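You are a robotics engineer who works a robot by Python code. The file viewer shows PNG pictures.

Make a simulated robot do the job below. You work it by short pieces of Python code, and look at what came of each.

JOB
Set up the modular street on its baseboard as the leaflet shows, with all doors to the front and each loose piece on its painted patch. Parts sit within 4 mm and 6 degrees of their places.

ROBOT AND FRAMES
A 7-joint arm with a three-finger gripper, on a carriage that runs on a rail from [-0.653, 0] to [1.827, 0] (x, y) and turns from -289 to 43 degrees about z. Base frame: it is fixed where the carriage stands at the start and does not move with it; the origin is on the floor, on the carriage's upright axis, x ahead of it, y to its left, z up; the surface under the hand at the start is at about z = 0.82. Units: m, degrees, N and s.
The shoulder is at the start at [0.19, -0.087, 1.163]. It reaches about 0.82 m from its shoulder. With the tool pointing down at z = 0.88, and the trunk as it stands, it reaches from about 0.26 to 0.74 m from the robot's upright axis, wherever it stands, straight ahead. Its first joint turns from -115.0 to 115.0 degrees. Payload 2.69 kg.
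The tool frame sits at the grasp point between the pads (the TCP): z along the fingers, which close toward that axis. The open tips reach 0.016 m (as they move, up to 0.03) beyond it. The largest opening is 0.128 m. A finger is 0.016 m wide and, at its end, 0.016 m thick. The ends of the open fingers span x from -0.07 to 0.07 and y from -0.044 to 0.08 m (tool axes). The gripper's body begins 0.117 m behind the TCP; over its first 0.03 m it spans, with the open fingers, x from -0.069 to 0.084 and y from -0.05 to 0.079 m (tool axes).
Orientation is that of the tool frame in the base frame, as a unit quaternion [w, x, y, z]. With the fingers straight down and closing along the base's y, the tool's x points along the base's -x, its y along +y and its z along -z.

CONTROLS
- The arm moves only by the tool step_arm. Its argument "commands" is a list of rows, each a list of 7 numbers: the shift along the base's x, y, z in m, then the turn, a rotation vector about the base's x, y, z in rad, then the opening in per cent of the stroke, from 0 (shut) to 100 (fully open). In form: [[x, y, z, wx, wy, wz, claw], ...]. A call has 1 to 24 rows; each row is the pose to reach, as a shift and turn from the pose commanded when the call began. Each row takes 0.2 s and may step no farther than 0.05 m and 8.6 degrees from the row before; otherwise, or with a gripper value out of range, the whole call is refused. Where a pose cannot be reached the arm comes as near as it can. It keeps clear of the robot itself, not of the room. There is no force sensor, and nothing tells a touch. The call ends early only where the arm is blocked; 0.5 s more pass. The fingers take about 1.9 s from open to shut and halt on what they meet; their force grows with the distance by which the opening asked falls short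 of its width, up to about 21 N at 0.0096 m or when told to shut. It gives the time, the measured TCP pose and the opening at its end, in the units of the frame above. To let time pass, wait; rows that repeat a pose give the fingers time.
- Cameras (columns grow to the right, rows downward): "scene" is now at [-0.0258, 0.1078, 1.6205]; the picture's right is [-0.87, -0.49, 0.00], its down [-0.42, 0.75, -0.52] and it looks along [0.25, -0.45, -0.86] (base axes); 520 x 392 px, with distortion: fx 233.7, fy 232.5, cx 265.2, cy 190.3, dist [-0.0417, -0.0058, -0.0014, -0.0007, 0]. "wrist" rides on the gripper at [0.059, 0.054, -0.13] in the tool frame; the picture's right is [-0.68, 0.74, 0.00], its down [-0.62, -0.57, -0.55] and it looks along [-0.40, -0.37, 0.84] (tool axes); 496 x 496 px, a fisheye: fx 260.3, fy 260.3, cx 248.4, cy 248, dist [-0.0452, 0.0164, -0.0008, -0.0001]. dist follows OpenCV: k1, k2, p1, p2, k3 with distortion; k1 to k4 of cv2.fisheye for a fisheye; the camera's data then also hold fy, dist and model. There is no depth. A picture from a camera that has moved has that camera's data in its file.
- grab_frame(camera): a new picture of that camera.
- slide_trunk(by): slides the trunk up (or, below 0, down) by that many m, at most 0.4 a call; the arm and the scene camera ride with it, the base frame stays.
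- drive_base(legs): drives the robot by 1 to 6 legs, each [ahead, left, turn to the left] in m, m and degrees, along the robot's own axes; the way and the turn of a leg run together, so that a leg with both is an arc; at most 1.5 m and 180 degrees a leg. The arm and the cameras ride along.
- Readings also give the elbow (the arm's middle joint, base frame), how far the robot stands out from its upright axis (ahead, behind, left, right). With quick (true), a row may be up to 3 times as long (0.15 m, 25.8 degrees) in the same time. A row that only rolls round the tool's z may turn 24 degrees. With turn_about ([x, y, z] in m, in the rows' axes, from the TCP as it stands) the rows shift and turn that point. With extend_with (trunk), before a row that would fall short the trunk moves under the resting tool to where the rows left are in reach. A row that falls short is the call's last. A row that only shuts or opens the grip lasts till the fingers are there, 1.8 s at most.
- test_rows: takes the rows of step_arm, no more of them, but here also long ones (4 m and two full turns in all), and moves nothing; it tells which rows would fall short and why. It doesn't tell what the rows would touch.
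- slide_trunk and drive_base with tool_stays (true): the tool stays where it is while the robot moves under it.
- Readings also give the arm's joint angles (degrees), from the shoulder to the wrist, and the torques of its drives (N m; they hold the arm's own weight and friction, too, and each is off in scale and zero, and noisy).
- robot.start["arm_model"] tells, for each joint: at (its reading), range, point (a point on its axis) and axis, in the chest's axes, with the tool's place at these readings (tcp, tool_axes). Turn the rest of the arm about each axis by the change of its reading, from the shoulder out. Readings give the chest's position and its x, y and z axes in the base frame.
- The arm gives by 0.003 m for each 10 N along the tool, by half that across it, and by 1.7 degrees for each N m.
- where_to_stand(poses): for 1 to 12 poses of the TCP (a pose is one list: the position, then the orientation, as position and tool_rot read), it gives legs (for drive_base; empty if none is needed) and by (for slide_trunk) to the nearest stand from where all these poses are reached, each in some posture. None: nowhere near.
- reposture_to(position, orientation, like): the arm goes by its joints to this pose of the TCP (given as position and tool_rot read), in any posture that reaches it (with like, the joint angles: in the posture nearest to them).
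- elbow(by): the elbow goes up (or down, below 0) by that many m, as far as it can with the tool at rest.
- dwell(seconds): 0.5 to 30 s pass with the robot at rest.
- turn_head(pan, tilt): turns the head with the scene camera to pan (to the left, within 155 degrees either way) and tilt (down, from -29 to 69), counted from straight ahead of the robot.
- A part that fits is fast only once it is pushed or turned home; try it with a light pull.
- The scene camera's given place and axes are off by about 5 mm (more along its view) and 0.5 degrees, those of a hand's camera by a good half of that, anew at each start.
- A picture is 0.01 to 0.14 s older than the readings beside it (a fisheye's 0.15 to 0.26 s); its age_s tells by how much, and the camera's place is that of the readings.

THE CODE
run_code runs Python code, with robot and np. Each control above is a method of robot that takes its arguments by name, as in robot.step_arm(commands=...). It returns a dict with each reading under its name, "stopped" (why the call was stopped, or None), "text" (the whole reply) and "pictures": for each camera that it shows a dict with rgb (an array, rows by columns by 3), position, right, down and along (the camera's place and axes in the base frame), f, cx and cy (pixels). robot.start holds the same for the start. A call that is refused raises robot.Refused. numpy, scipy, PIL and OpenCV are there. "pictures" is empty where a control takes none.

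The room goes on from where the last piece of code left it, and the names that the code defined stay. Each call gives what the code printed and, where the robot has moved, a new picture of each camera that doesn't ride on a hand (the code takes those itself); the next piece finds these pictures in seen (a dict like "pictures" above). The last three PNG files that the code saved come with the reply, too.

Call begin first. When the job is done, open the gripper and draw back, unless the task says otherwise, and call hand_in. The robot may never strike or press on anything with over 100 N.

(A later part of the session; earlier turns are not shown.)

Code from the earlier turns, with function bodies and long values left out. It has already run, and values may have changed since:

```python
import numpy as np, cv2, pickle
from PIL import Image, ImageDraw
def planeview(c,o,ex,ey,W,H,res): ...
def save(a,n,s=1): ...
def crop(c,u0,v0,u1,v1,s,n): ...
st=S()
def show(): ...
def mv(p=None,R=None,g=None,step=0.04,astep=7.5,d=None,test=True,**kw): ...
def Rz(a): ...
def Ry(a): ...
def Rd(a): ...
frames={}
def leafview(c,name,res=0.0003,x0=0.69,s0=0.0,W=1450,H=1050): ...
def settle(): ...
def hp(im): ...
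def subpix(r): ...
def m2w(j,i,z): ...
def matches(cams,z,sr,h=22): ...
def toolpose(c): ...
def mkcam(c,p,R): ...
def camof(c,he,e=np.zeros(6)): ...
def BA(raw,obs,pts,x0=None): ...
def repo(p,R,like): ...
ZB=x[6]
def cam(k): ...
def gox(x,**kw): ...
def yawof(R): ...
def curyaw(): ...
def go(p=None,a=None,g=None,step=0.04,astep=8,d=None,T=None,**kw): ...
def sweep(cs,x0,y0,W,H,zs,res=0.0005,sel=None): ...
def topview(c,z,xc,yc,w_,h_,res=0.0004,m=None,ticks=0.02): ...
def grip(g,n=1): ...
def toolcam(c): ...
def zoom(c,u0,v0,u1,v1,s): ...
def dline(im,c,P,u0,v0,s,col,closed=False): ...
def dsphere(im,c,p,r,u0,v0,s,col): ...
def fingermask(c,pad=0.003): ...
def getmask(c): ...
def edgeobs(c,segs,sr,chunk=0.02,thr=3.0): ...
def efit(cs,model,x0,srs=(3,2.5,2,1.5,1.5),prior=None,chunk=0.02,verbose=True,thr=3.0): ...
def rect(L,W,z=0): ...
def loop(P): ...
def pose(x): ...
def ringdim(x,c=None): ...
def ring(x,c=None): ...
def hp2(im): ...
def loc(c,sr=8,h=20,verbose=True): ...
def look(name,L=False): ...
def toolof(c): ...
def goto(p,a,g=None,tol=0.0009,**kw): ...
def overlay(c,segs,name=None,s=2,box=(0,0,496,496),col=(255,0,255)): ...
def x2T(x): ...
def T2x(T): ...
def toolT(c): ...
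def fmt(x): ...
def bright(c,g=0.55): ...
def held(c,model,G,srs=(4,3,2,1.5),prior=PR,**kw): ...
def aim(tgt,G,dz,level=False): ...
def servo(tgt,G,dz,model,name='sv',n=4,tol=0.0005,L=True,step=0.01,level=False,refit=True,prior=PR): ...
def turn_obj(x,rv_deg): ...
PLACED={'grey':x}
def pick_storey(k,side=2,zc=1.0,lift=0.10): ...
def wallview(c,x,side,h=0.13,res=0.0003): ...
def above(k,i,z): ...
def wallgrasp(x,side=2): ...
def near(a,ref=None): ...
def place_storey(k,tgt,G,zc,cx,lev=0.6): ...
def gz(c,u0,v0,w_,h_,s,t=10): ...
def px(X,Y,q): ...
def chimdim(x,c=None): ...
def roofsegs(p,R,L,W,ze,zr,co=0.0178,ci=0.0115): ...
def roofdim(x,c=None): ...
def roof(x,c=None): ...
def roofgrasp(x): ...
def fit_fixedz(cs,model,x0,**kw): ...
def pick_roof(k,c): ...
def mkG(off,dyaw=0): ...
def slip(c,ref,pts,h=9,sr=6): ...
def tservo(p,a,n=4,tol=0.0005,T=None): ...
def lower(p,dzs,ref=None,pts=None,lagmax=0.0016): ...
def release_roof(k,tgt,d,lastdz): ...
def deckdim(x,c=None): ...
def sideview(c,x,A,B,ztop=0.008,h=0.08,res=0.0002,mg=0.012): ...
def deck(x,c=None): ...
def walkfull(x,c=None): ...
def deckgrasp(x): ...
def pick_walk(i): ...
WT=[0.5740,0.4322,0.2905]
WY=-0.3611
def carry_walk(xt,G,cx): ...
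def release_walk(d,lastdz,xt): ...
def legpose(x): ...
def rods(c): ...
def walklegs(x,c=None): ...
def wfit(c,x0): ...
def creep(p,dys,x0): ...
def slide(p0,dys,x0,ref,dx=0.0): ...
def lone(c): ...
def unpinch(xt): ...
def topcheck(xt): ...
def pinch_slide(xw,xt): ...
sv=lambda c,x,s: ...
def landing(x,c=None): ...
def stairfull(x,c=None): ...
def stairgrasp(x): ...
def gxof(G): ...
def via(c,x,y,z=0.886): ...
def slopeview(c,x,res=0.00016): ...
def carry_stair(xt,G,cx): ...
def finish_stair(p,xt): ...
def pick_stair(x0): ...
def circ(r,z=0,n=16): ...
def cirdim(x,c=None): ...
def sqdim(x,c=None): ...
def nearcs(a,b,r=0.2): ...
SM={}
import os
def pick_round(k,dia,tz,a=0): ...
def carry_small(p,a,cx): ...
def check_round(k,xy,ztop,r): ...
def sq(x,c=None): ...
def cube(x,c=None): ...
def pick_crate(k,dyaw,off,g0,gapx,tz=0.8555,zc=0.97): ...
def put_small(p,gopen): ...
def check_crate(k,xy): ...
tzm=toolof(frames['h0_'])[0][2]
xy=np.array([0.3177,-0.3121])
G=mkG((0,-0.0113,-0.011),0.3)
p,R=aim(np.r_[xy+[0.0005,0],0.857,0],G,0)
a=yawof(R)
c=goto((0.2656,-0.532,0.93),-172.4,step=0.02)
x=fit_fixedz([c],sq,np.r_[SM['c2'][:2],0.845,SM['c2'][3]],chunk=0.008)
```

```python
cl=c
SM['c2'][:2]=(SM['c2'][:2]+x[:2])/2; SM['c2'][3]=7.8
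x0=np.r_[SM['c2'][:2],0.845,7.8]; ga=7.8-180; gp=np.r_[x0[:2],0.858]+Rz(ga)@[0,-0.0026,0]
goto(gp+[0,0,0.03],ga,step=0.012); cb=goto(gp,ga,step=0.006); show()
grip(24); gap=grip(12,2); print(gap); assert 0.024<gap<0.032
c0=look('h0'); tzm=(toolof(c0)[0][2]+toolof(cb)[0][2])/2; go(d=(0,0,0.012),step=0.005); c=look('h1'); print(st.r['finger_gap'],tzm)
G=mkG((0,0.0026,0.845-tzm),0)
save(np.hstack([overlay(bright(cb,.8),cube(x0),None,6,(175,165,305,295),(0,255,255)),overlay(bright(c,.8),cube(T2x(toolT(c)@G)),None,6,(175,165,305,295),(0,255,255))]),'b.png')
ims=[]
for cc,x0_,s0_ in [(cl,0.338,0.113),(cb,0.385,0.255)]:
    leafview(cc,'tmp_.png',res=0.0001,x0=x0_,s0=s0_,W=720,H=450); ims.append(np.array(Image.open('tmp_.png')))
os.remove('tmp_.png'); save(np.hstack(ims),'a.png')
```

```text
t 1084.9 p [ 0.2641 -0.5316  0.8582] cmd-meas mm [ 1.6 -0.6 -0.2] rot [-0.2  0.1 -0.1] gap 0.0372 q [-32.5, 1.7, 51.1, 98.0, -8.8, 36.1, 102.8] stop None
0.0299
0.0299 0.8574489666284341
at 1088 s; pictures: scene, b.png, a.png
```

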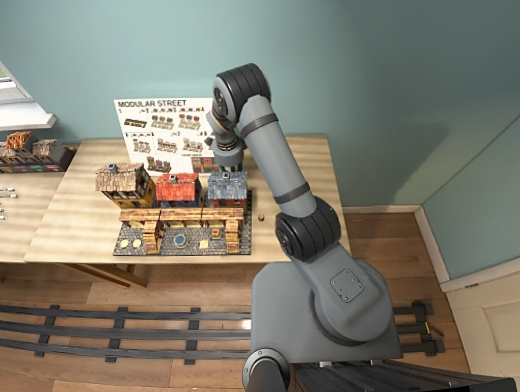

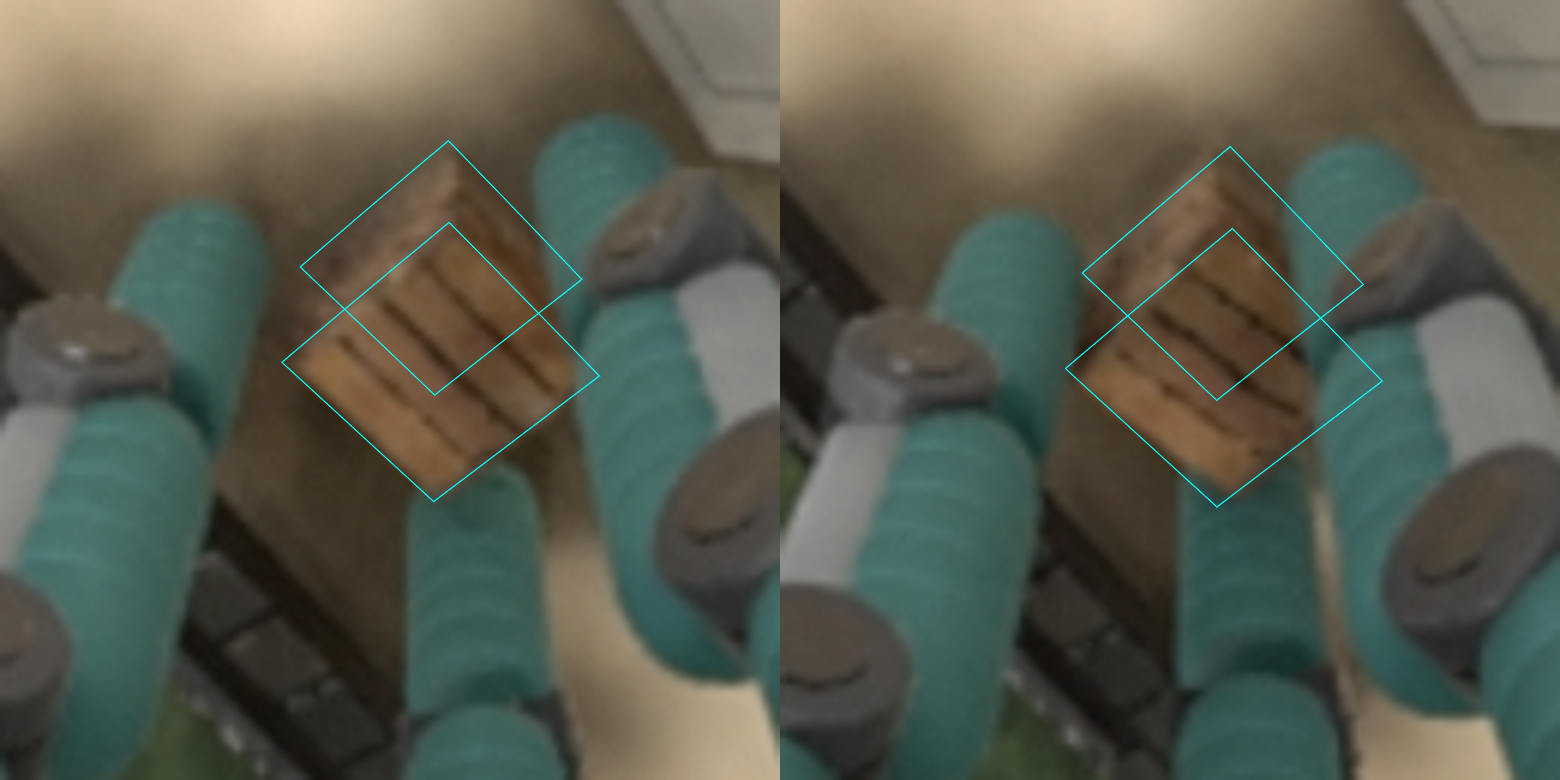

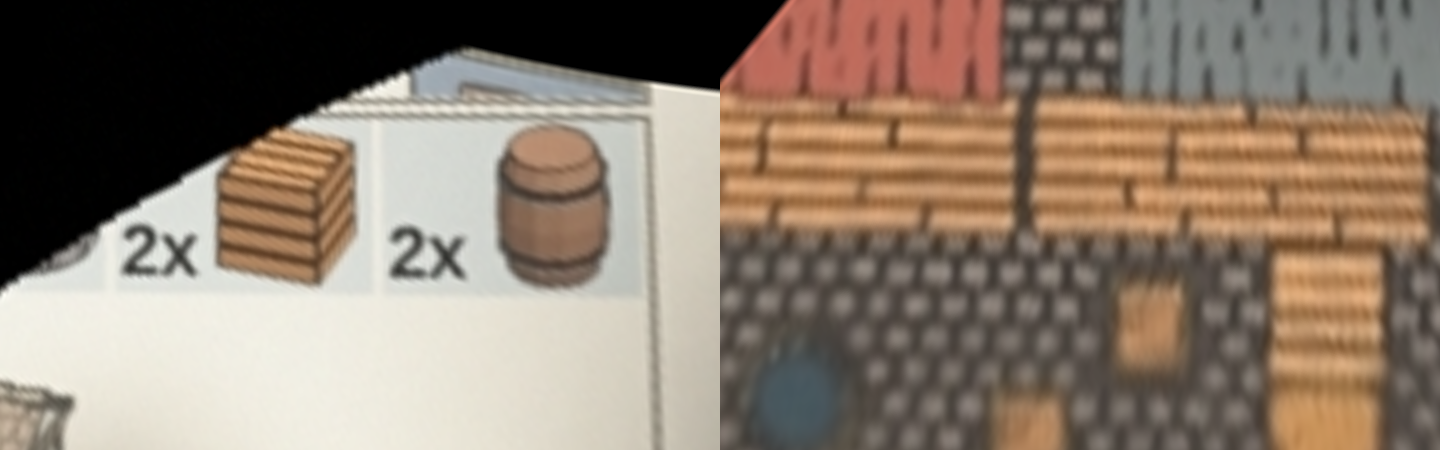

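```python
go(d=(0,0,0.19),step=0.015); go((0.17,-0.46,1.08),-180,step=0.025); go((0.14,-0.30,1.0),-180,step=0.025); c=look('h2'); show()
tp,tR=toolof(c)
def heldtop(c,dz,res=0.0001,W=500):
    tp,tR=toolof(c); a=yawof(tR); ex=Rz(a)@[1,0,0]; ey=Rz(a)@[0,1,0]
    return planeview(bright(c,.7),tp+[0,0,dz]-ex*W*res/2+ey*W*res/2,ex,-ey,W,W,res).copy()
def plankdir(im,c0,r=65):
    g=cv2.GaussianBlur(im.astype(np.float32).mean(2),(0,0),3); gy,gx=np.gradient(g); yy,xx=np.mgrid[:g.shape[0],:g.shape[1]]; m=np.hypot(xx-c0[0],yy-c0[1])<r
    a=0.5*np.arctan2(2*(gx*gy)[m].sum(),(gx*gx-gy*gy)[m].sum()); return -((np.degrees(a)+90+90)%180-90)
ims=[]
for cc in (cb,frames['h1_'],c):
    im=heldtop(cc,0.845-tzm); print(plankdir(im,(250,235)))
    for t in range(50,500,50):
        for u in range(50,500,50): cv2.circle(im,(t,u),1,(0,255,255),-1)
    cv2.drawMarker(im,(250,250),(0,255,255),0,10); ims.append(im)
save(np.hstack(ims),'a.png',1.2)
```

```text
t 1095.9 p [ 0.1405 -0.2989  0.9992] cmd-meas mm [-0.5 -1.1  0.8] rot [-0.1 -0.   0.1] gap 0.0308 q [-70.4, 66.4, -1.2, 147.8, -10.1, 38.8, 83.8] stop None
-0.96764374
5.402527
9.766998
at 1096 s; pictures: scene, a.png
```

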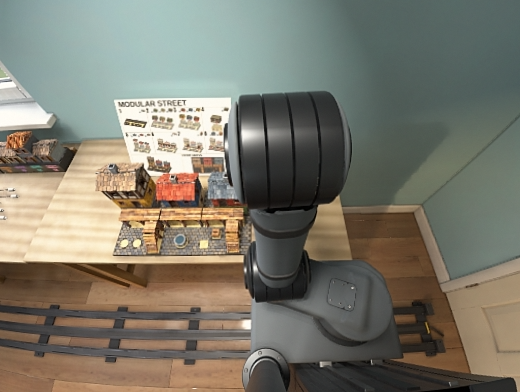

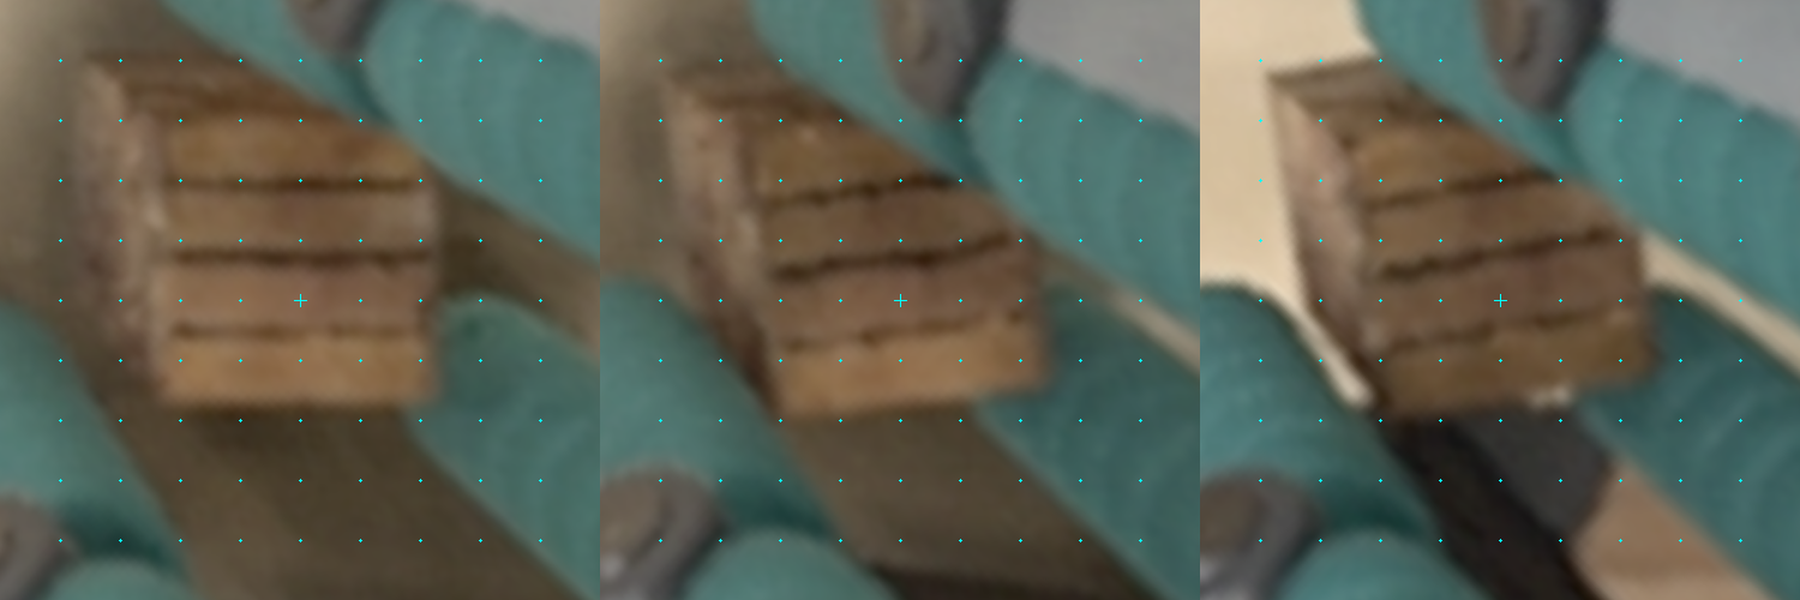

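```python
ref=c
G=mkG((-0.0003,0.0035,0.845-tzm),189.8)
xy=np.array([0.3578,-0.2772]); p,R=aim(np.r_[xy,0.857,0],G,0); p[2]=tzm+0.0122; a=near(yawof(R)); print(p,a)
go((0.25,-0.29,1.0),a,step=0.025); show(); gox(-0.05,tool_stays=True); show()
c=carry_small(p,a,-0.05)
im=heldtop(c,0.845-tzm); print(plankdir(im,(250,235))); cv2.drawMarker(im,(250,250),(0,255,255),0,10); save(im,'a.png',1.2)
overlay(bright(c,.8),cube(T2x(toolT(c)@G)),'b.png',4,(120,120,370,350),(0,255,255))
```

```text
[ 0.3581 -0.2737  0.8696] -189.8
t 1097.4 p [ 0.2509 -0.2894  1.0006] cmd-meas mm [-0.9 -0.6 -0.6] rot [ 0.   0.1 -0. ] gap 0.0308 q [-87.8, 60.8, 9.1, 133.6, -11.1, 43.5, 115.1] stop None
base [-0.0531, -0.0011, -90.4] None
t 1099.0 p [ 0.2511 -0.2893  1.0005] cmd-meas mm [0. 0. 0.] rot [0. 0. 0.] gap 0.0308 q [-89.6, 56.8, 12.4, 128.6, -11.2, 45.3, 120.0] stop None
  err [  2.   -0.6 -33.7] [-0.06 -0.11  0.01]
  err [-0.7  0.2 -0.5] [ 0.23  0.21 -0.02]
  err [ 0.1  0.4 -0.8] [-0.35 -0.29 -0.01]
t 1106.6 p [ 0.3581 -0.2721  0.8783] cmd-meas mm [ 1.4 -1.6  1.3] rot [0.2 0.1 0.1] gap 0.0308 q [-96.3, 47.8, 41.5, 114.9, -7.0, 27.1, 141.2] stop None
  err [ 0.  -1.3 -2.8] [0.19 0.14 0.02]
  err [ 0.1  0.2 -0.4] [0.19 0.13 0.03]
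8.089722
at 1108 s; pictures: scene, a.png, b.png
```

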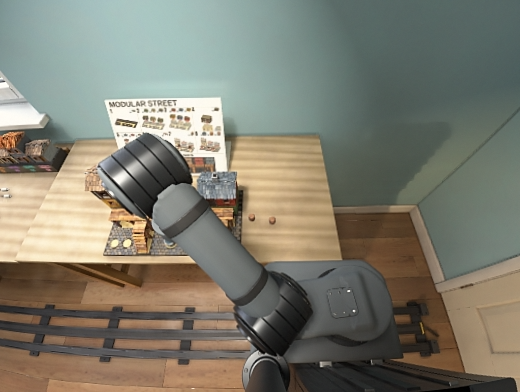

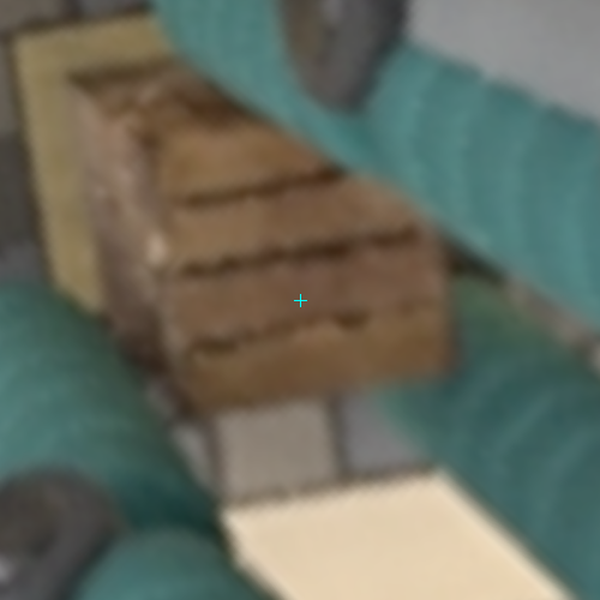

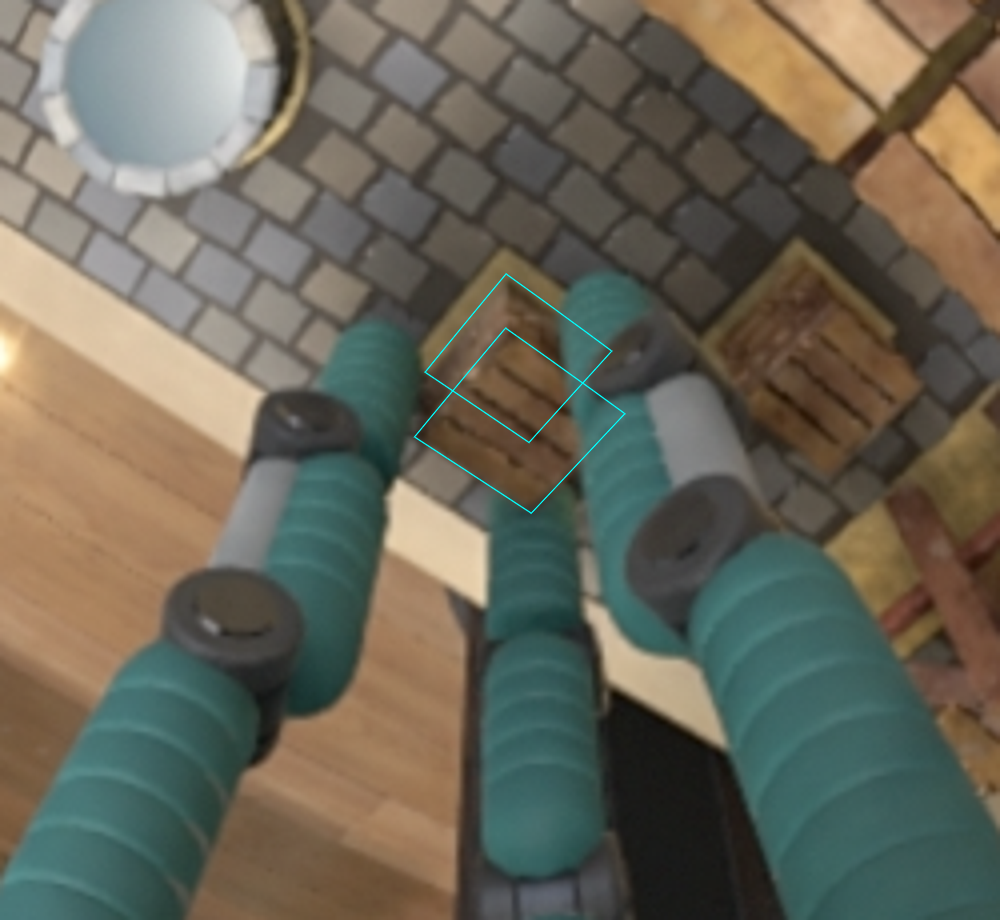

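```python
put_small(p,29); check_crate('c2',xy); show()
go((0.30,-0.29,1.03),0,29)
repo((0.25,-0.33,1.08),Rd(0),[-25,-35,15,105,-18,65,-45]); gox(-0.27)
tzm=pick_round('b1',0.023,0.857); print(tzm)
```

```text
dz 3.0 at [ 0.1 -1.   4.1] lag 1.1 gap 0.0308 
  dz 1.2 at [0.  0.3 1.9] lag 0.7 gap 0.0308 
  dz -0.3 at [0.  0.3 0.3] lag 0.6 gap 0.0308 
  dz -1.8 at [0.  0.3 0.3] lag 2.1 gap 0.0308 
open 0.0369
   loc n 34 med 0.07 d mm [-0.   0.1 -0.2] deg [-0.02 -0.02 -0.06]
   loc n 36 med 0.06 d mm [ 0.1 -0.2  0.6] deg [0.01 0.01 0.05]
   loc n 62 med 0.05 d mm [-0.1  0.3 -0.1] deg [0.03 0.03 0.08]
   n [10, 11, 9] med 0.51 inl 0.57
final [357.8 -277.7 856.8 | yaw 0.04] err [ 0.  -0.5]
t 1124.8 p [ 0.4166 -0.2705  0.9897] cmd-meas mm [1.2 0.5 0.3] rot [ 0.  -0.1 -0.2] gap 0.0894 q [-62.1, -5.9, 28.0, 105.2, -14.6, 54.9, -87.1] stop None
t 1128.9 p [ 0.2508 -0.3287  1.0797] cmd-meas mm [0. 0. 0.] rot [0. 0. 0.] gap 0.037 q [-22.3, -41.1, 4.4, 116.7, -19.0, 69.3, -46.3] stop None
base [-0.2642, -0.0019, -90.1] None
   n [7] med 0.27 inl 0.71
b1 [ 0.0892 -0.3601] [ 0.0887 -0.3605]
t 1138.6 p [ 0.0886 -0.3594  0.8571] cmd-meas mm [ 0.4 -0.9 -0.1] rot [ 0.   0.  -0.1] gap 0.037 q [-21.4, -41.7, 44.5, 116.5, -5.5, 22.0, -33.0] stop None
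gap 0.0233
0.0233
0.8561644874284902
at 1142 s; pictures: scene, a.png, b.png
```

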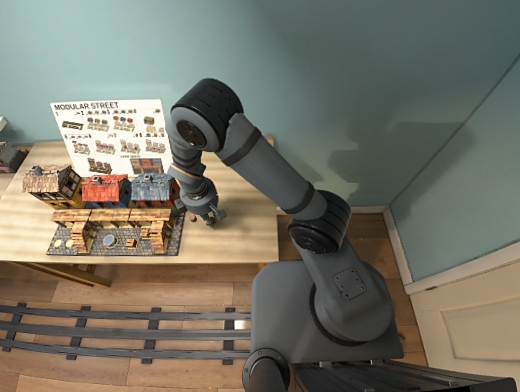

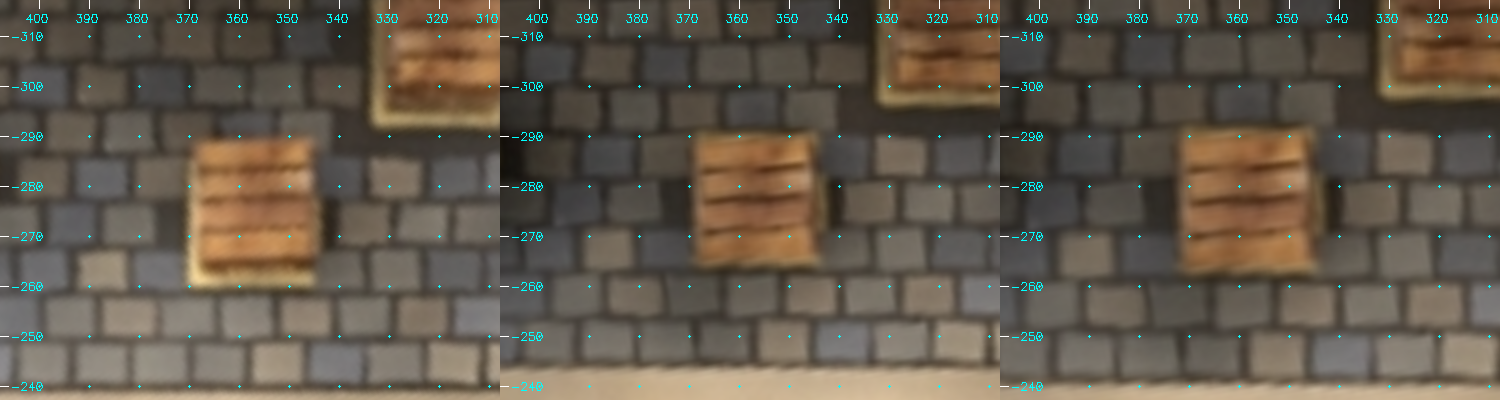

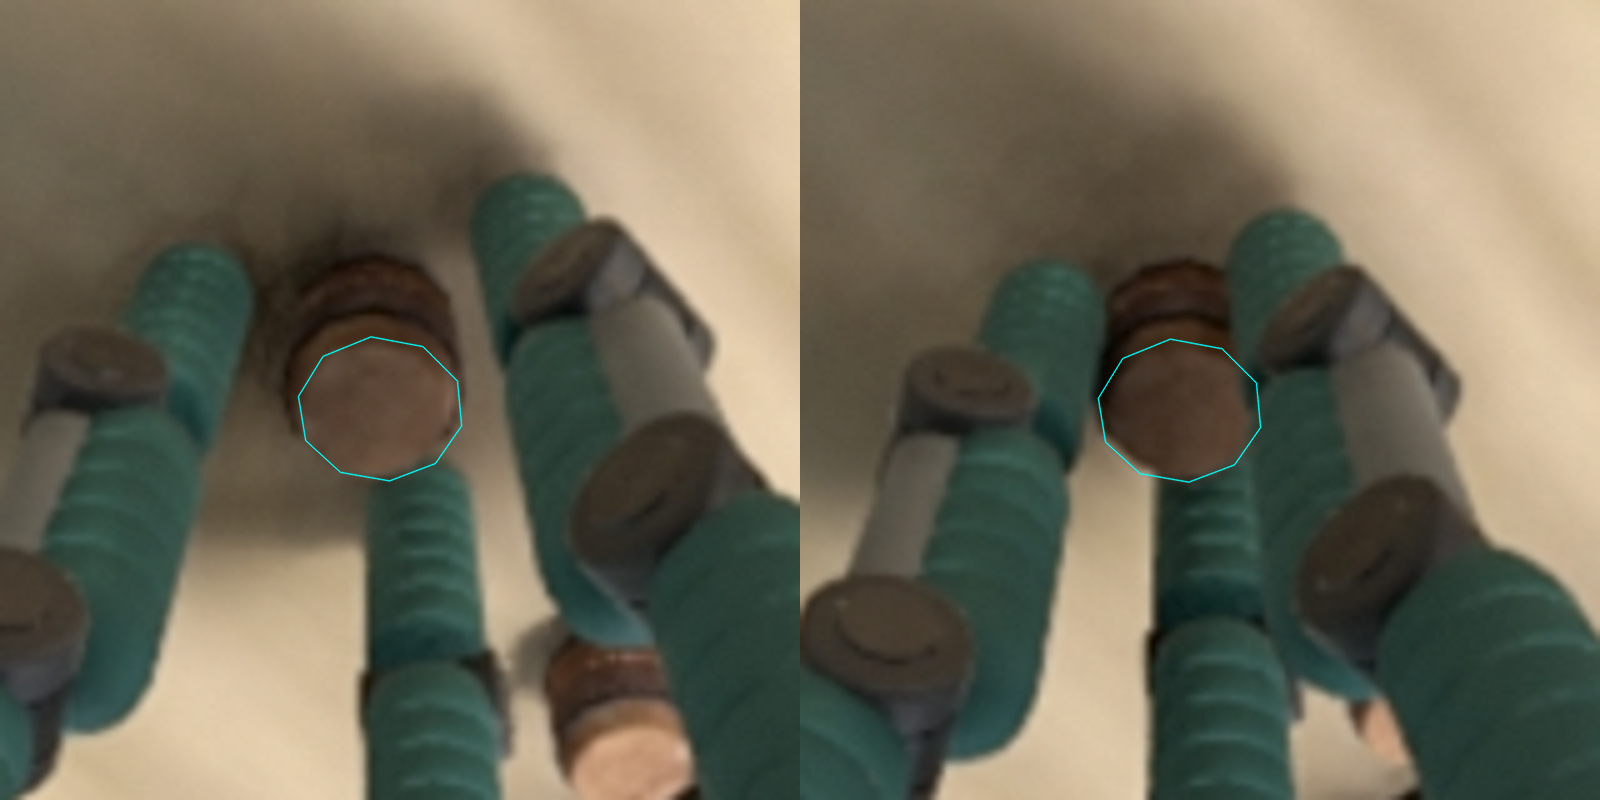

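```python
xy=np.array([0.5922,-0.2820]); p=np.r_[xy,tzm+0.0122]
c=carry_small(p,0,0.13); put_small(p,24); check_round('b1',xy,0.8475+0.0122,0.0097)
go((0.57,-0.28,1.0),0,29); gox(-0.24)
go((0.14,-0.30,1.0),0)
tzm=pick_round('b2',0.023,0.857); print(tzm)
```

```text
base [0.1161, 0.0006, -90.3] None
  err [ -0.6   1.7 -34. ] [-0.02 -0.16 -0.24]
  err [ 0.2 -0.1  0.9] [0.03 0.08 0.12]
t 1154.0 p [ 0.5915 -0.2815  0.8757] cmd-meas mm [0.3 1.1 2.7] rot [-0.   0.1  0.1] gap 0.0227 q [-36.6, -39.7, 48.0, 98.9, -9.7, 38.1, -23.7] stop None
  err [ 0.6 -0.1 -2.1] [0.01 0.16 0.17]
  err [-0.6 -0.2  0.1] [ 0.   -0.39 -0.38]
  err [ 0.6 -0.1 -0.2] [0.03 0.17 0.15]
  dz 3.0 at [0.4 0.1 3.4] lag 0.4 gap 0.0231 
  dz 1.2 at [0.1 0.1 1.9] lag 0.7 gap 0.0231 
  dz -0.3 at [-0.  -0.1  1.2] lag 1.5 gap 0.0231 
open 0.0308
   loc n 32 med 0.06 d mm [-0.1 -0.8  0.6] deg [-0.01  0.04  0.01]
   loc n 48 med 0.06 d mm [ 0.3 -0.3  0.2] deg [ 0.    0.07 -0.04]
   n [9, 10] med 0.24 inl 0.95
final [ 592.4773 -282.6113] err [ 0.3 -0.6]
base [-0.2345, -0.0014, -90.8] None
   n [8] med 0.11 inl 1.00
b2 [ 0.1621 -0.3737] [ 0.1623 -0.3737]
t 1178.2 p [ 0.1635 -0.3742  0.8578] cmd-meas mm [-1.3  0.5 -0.8] rot [-0.1  0.   0.1] gap 0.0373 q [-25.3, -38.1, 48.8, 104.0, -7.7, 31.6, -35.6] stop None
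gap 0.0229
0.0229
0.8575451324199732
at 1182 s; pictures: scene, a.png, b.png
```

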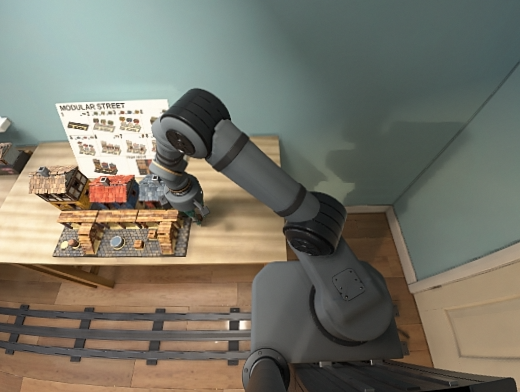

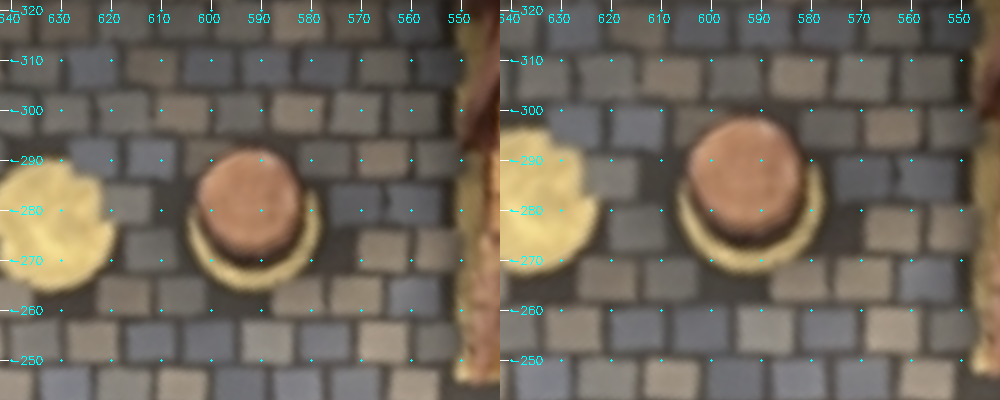

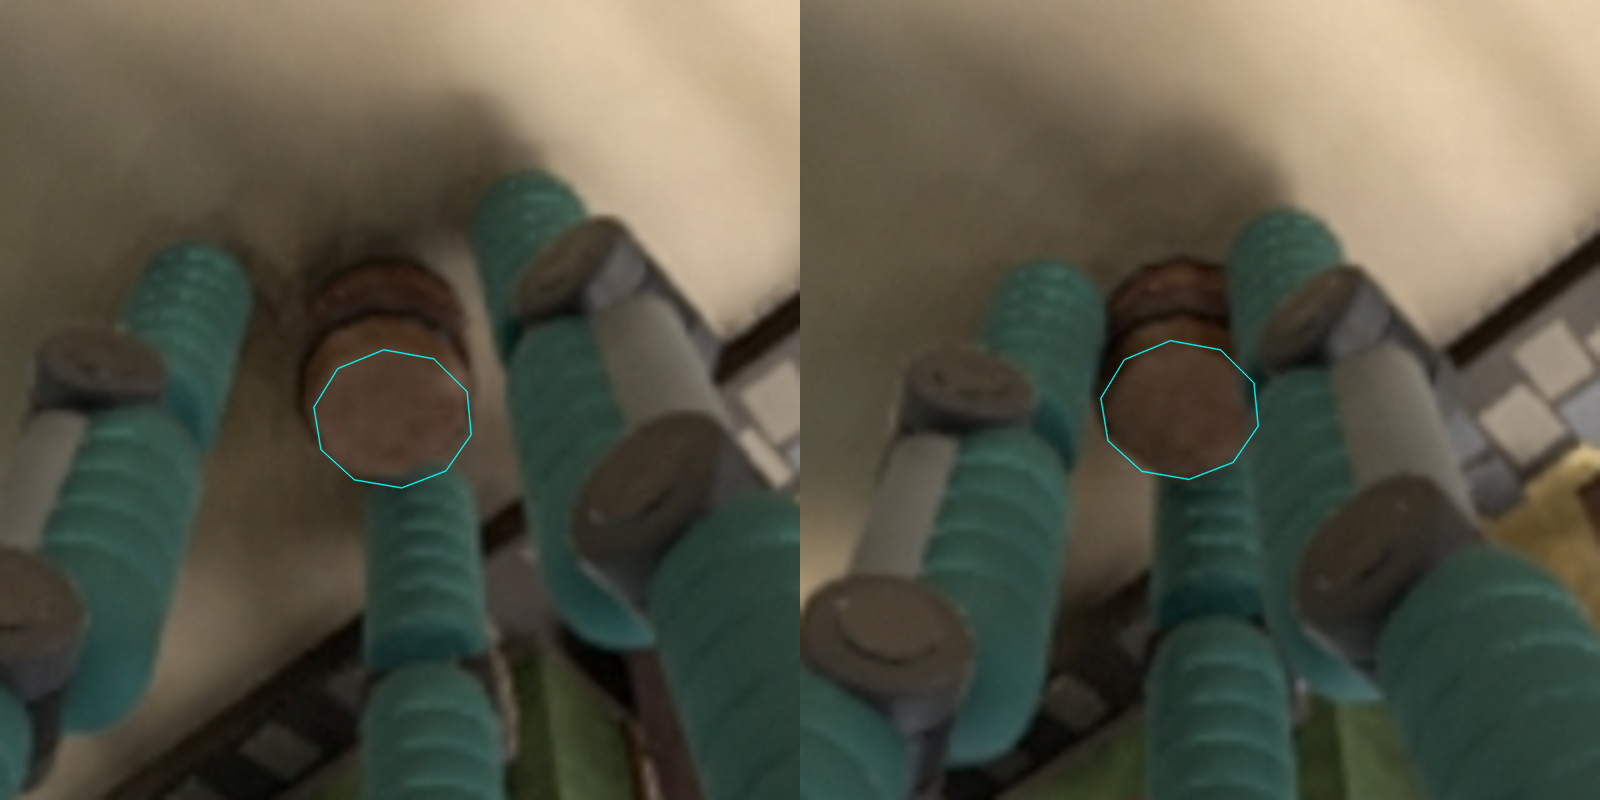

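```python
go(d=(-0.025,0.01,0.0),step=0.01)
xy=np.array([0.6373,-0.2820]); p=np.r_[xy,tzm+0.0122]
c=carry_small(p,0,0.17); put_small(p,23.5); check_round('b2',xy,0.8475+0.0122,0.0097)
```

```text
base [0.1599, -0.0001, -90.3] None
  err [ -2.2  -1.9 -35.7] [ 0.25 -0.07  0.02]
  err [ 2.1 -0.1  0.6] [-0.22  0.34  0.03]
  err [-0.4  0.2 -0.3] [ 0.18 -0.32  0.04]
t 1196.5 p [ 0.6374 -0.2829  0.8817] cmd-meas mm [-0.5 -0.9 -2. ] rot [0.2 0.2 0.1] gap 0.0229 q [-35.9, -40.6, 47.3, 99.0, -10.2, 38.9, -23.6] stop None
  err [ 0.2  1.1 -5.7] [0.24 0.22 0.08]
  err [ 0.2 -0.2  0.6] [-0.29 -0.5   0.11]
  err [-0.7 -0.4 -0.4] [ 0.26  0.05 -0.41]
  dz 3.0 at [-1.1 -0.8  2.5] lag -0.5 gap 0.0229 
  dz 1.2 at [-0.1 -0.7  0.6] lag -0.6 gap 0.0229 
  dz -0.3 at [-0.2  0.3 -0.4] lag -0.1 gap 0.0229 
  dz -1.8 at [-0.2  0.4 -0.5] lag 1.3 gap 0.0229 
open 0.03
   loc n 28 med 0.07 d mm [ 0.2 -0.1  0.6] deg [0.02 0.01 0.02]
   loc n 38 med 0.05 d mm [-0.1 -0.1 -0.1] deg [ 0.02  0.02 -0.03]
   n [9, 10] med 0.20 inl 0.89
final [ 637.675  -281.4148] err [0.4 0.6]
at 1209 s; pictures: scene, a.png
```

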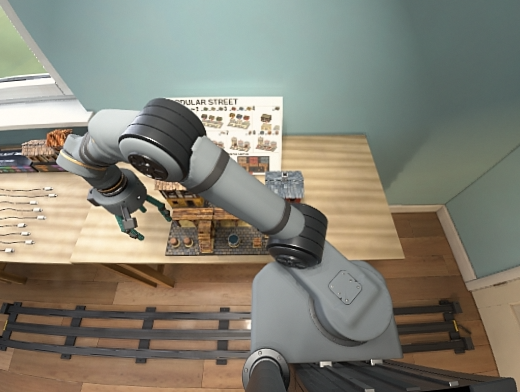

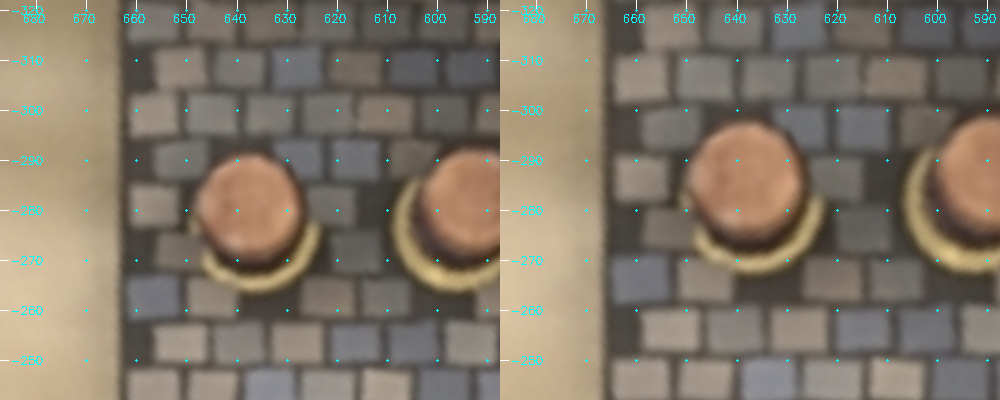

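```python
go((0.66,-0.29,1.16),-45,100); FV=[]
for p_,a_ in [((0.60,-0.42,1.16),-45),((0.44,-0.42,1.14),-45),((0.50,-0.33,1.14),-110)]:
    go(p_,a_); FV.append(look('f%d'%len(FV),True))
go((0.55,-0.28,1.14),-45); gox(-0.07)
for p_,a_ in [((0.28,-0.42,1.11),-45),((0.33,-0.33,1.10),50),((0.43,-0.22,1.04),-45),((0.28,-0.22,1.04),-45)]:
    go((st.p[0],st.p[1],1.11)); go(np.r_[p_[:2],1.11],a_); go(p_); FV.append(look('f%d'%len(FV),True))
go((0.30,-0.25,1.11)); gox(-0.30); go((0.06,-0.42,1.11),35); go((0.06,-0.42,0.92)); cr=look('fr',True); go((0.06,-0.42,1.15))
for k,xx,zz in [('brown',0.5973,1.0735),('red',0.4325,1.0155),('slate',0.2679,1.0155)]:
    cs=[c for c in FV if abs(c['position'][0]-xx)<0.19]; x=efit(cs,roof,[xx,-0.4338,zz,0,0,0],chunk=0.015,verbose=False); print('roof',k,fmt(x),efit.last)
for xt in WT: print('walk',xt,fmt(fit_fixedz([c for c in FV if abs(c['position'][0]-xt)<0.19],deck,[xt,WY,0.8982,0],chunk=0.015,verbose=False)),efit.last)
for xt in (0.5272,0.2574): print('stair',xt,fmt(fit_fixedz([c for c in FV if abs(c['position'][0]-xt)<0.15],landing,[xt,-0.3166,0.8978,0],chunk=0.01,verbose=False)),efit.last)
save(np.vstack([topview(FV[1],0.90,0.4325,-0.37,0.52,0.30,0.0004,ticks=0.1),planeview(bright(FV[5],.85),(0.6925,-0.3888,1.09),(-1,0,0),(0,0,-1),1300,720,0.0004)]),'a.png')
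save(np.hstack([wallview(bright(cr,.7),np.r_[0.2679,-0.4338,1.0,0],1,0.18),wallview(bright(FV[6],.7),np.r_[0.2679,-0.4338,1.0,0],0,0.18)]),'b.png',1.4)
```

```text
loc n 57 med 0.06 d mm [-0.2 -1.1  0.1] deg [-0.03  0.09 -0.03]
   loc n 61 med 0.04 d mm [-0.3 -0.1 -0.1] deg [-0.02  0.07 -0.03]
   loc n 60 med 0.06 d mm [-0.1  0.  -0.6] deg [ 0.01  0.1  -0.01]
base [-0.0706, -0.0013, -90.8] None
   loc n 56 med 0.04 d mm [ 0.2 -0.  -0.1] deg [-0.02  0.03 -0.06]
   loc n 46 med 0.06 d mm [ 0.  -0.2 -0.5] deg [-0.02 -0.01  0.03]
   loc n 44 med 0.08 d mm [ 0.5 -0.7 -0.1] deg [-0.02  0.02 -0.  ]
   loc n 33 med 0.05 d mm [ 0.3 -0.4 -0.4] deg [-0.02 -0.03 -0.03]
base [-0.2943, 0.0025, -90.4] None
   loc: only 2
roof brown [596.4 -433.3 1074.4 | yaw -0.65 tilt -0.03 0.04] (75, 0.32193398674006574, 0.8)
roof red [432.5 -431.8 1016.1 | yaw -0.02 tilt -0.15 0.18] (186, 0.4108317311243771, 0.7043010752688172)
roof slate [267.2 -434.2 1015.8 | yaw -0.43 tilt 0.32 -0.18] (149, 0.34438859353621204, 0.7248322147651006)
walk 0.574 [573.2 -361.6 898.2 | yaw 0.13] (87, 0.17475845289693653, 0.8390804597701149)
walk 0.4322 [431.7 -361.1 898.2 | yaw 0.24] (151, 0.19231619652801227, 0.8609271523178808)
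walk 0.2905 [290.3 -360.8 898.2 | yaw -0.46] (114, 0.1799344776572177, 0.956140350877193)
stair 0.5272 [527.0 -315.9 897.8 | yaw -0.61] (64, 0.12097913104117425, 0.953125)
stair 0.2574 [256.7 -316.0 897.8 | yaw -0.59] (48, 0.25425723009695256, 0.8958333333333334)
at 1246 s; pictures: scene, a.png, b.png
```

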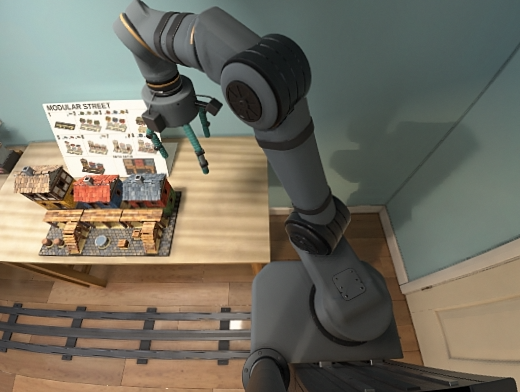

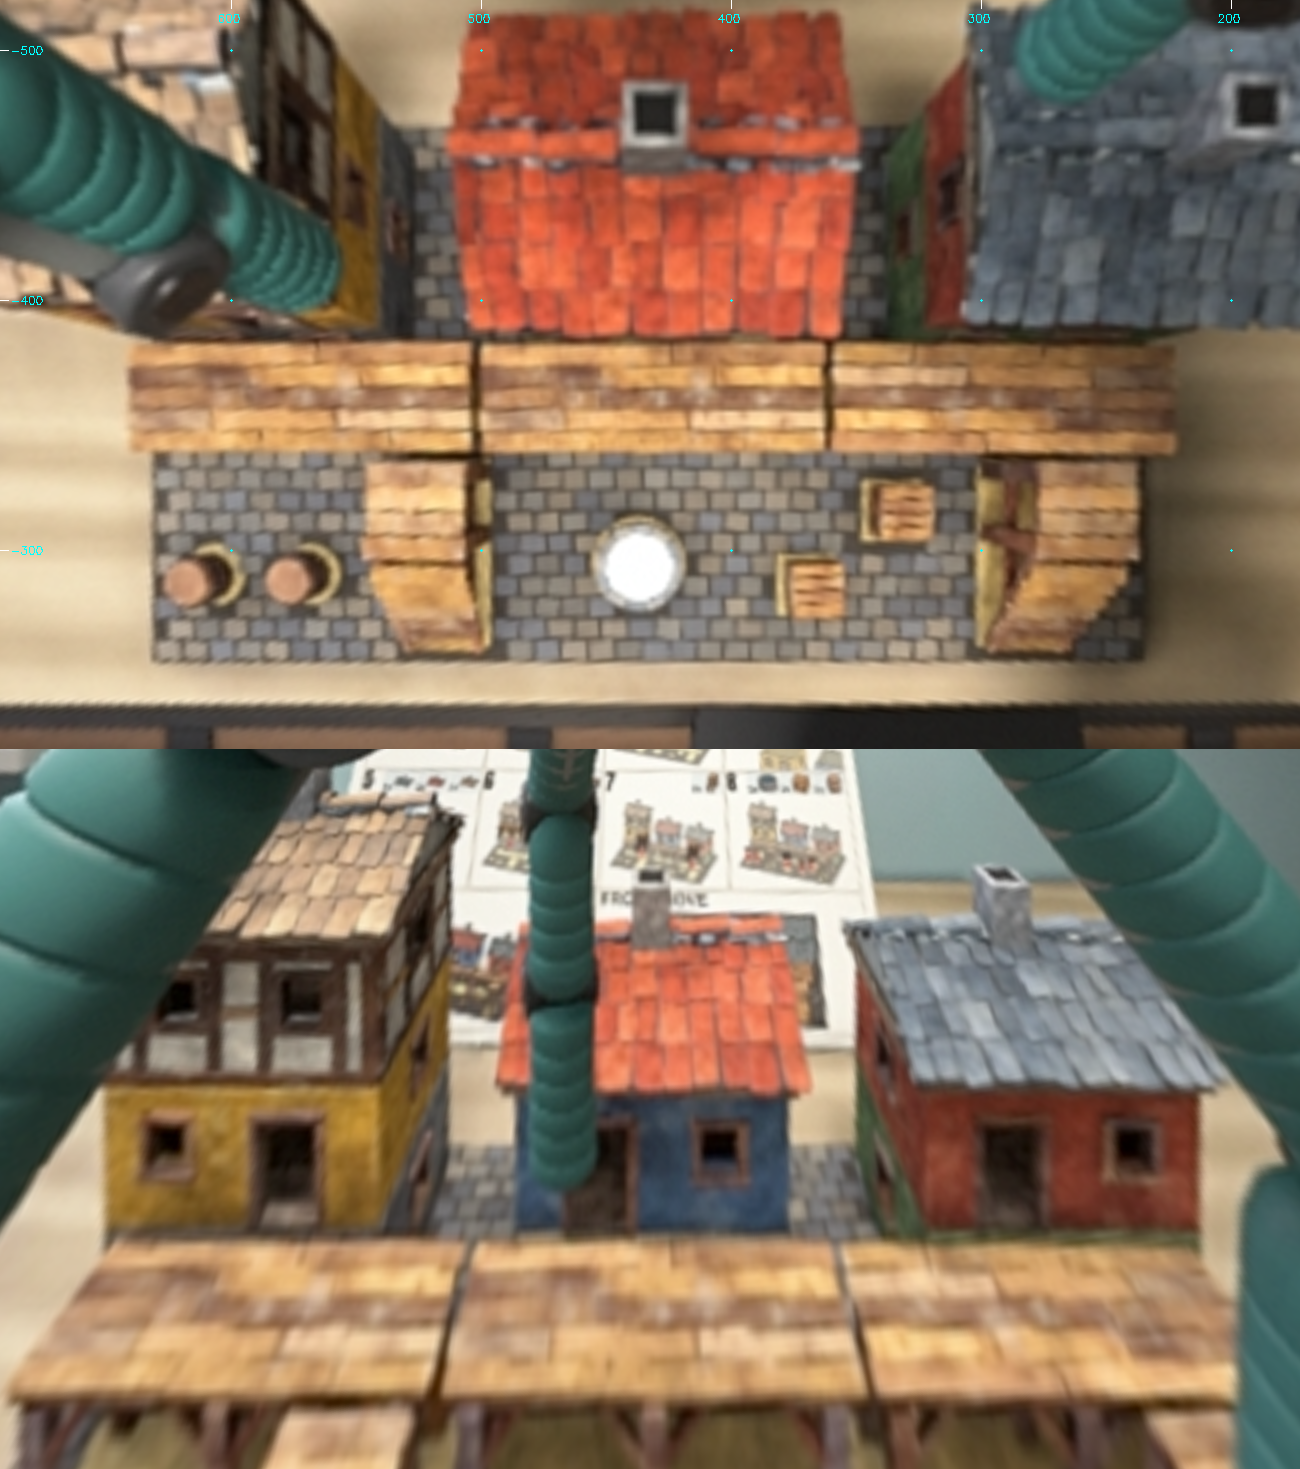

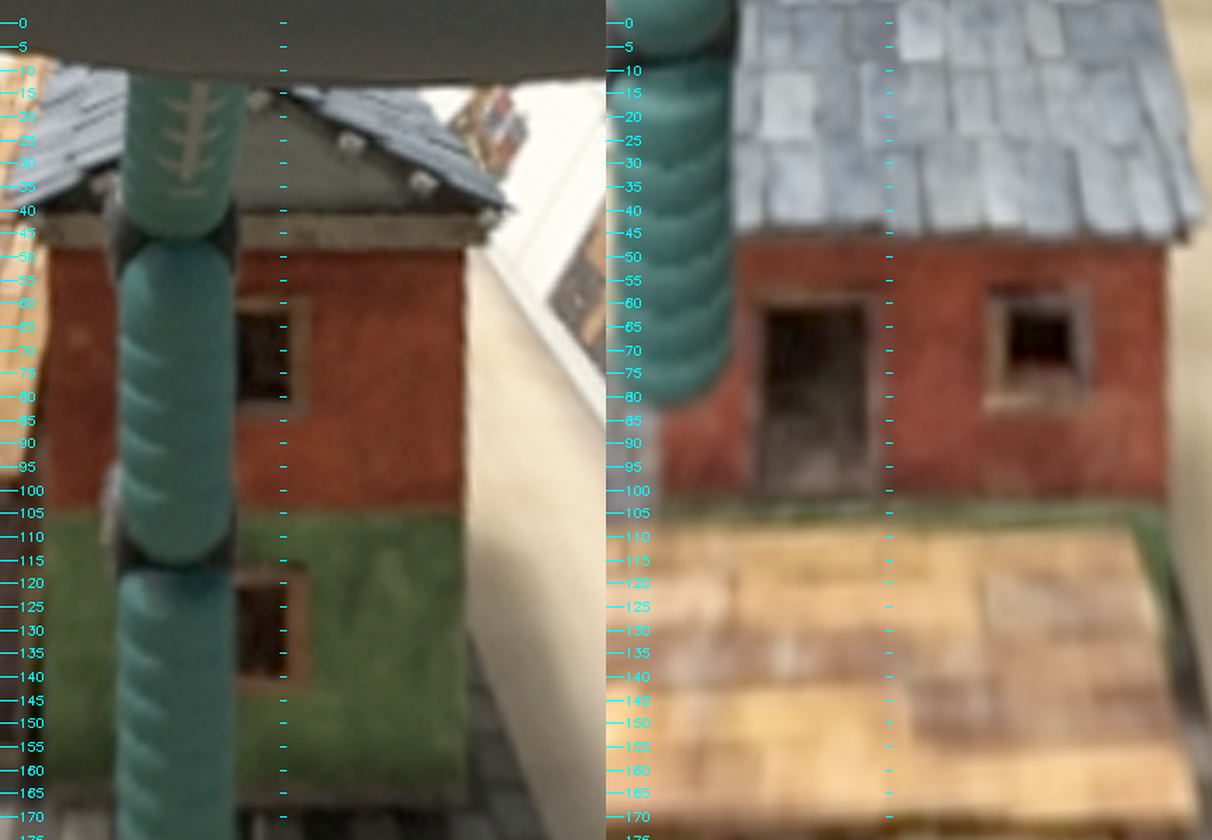

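```python
go((0.05,-0.30,1.20),0,100); settle(); show()
r=robot.grab_frame(camera='scene'); crop(r['pictures']['scene'],0,90,280,280,4,'a.png')
```

```text
t 1247.7 p [ 0.0487 -0.3007  1.1994] cmd-meas mm [1.3 0.7 0.6] rot [ 0.  -0.2 -0.1] gap 0.1283 q [-33.8, -33.6, 2.0, 90.0, -34.1, 106.9, -57.1] stop None
at 1248 s; pictures: scene, a.png
```

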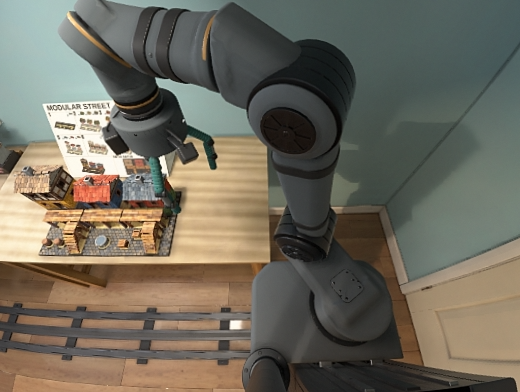

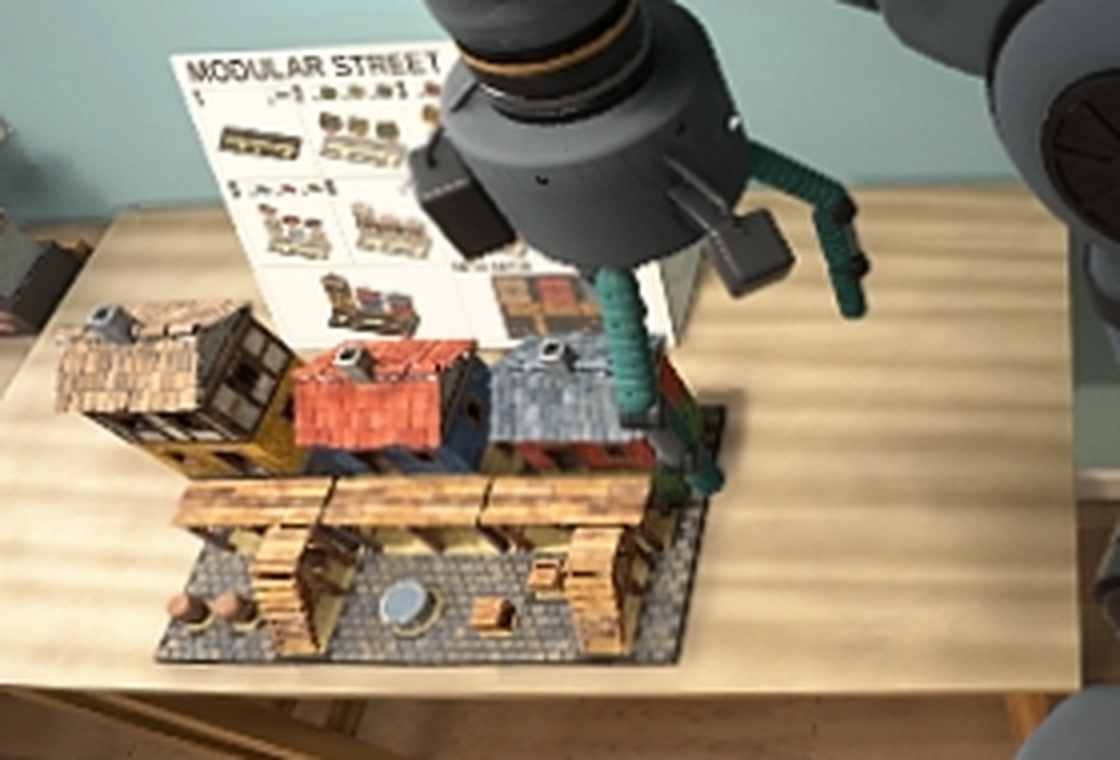

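Request:
hand_in()

```text
Handed in.
```

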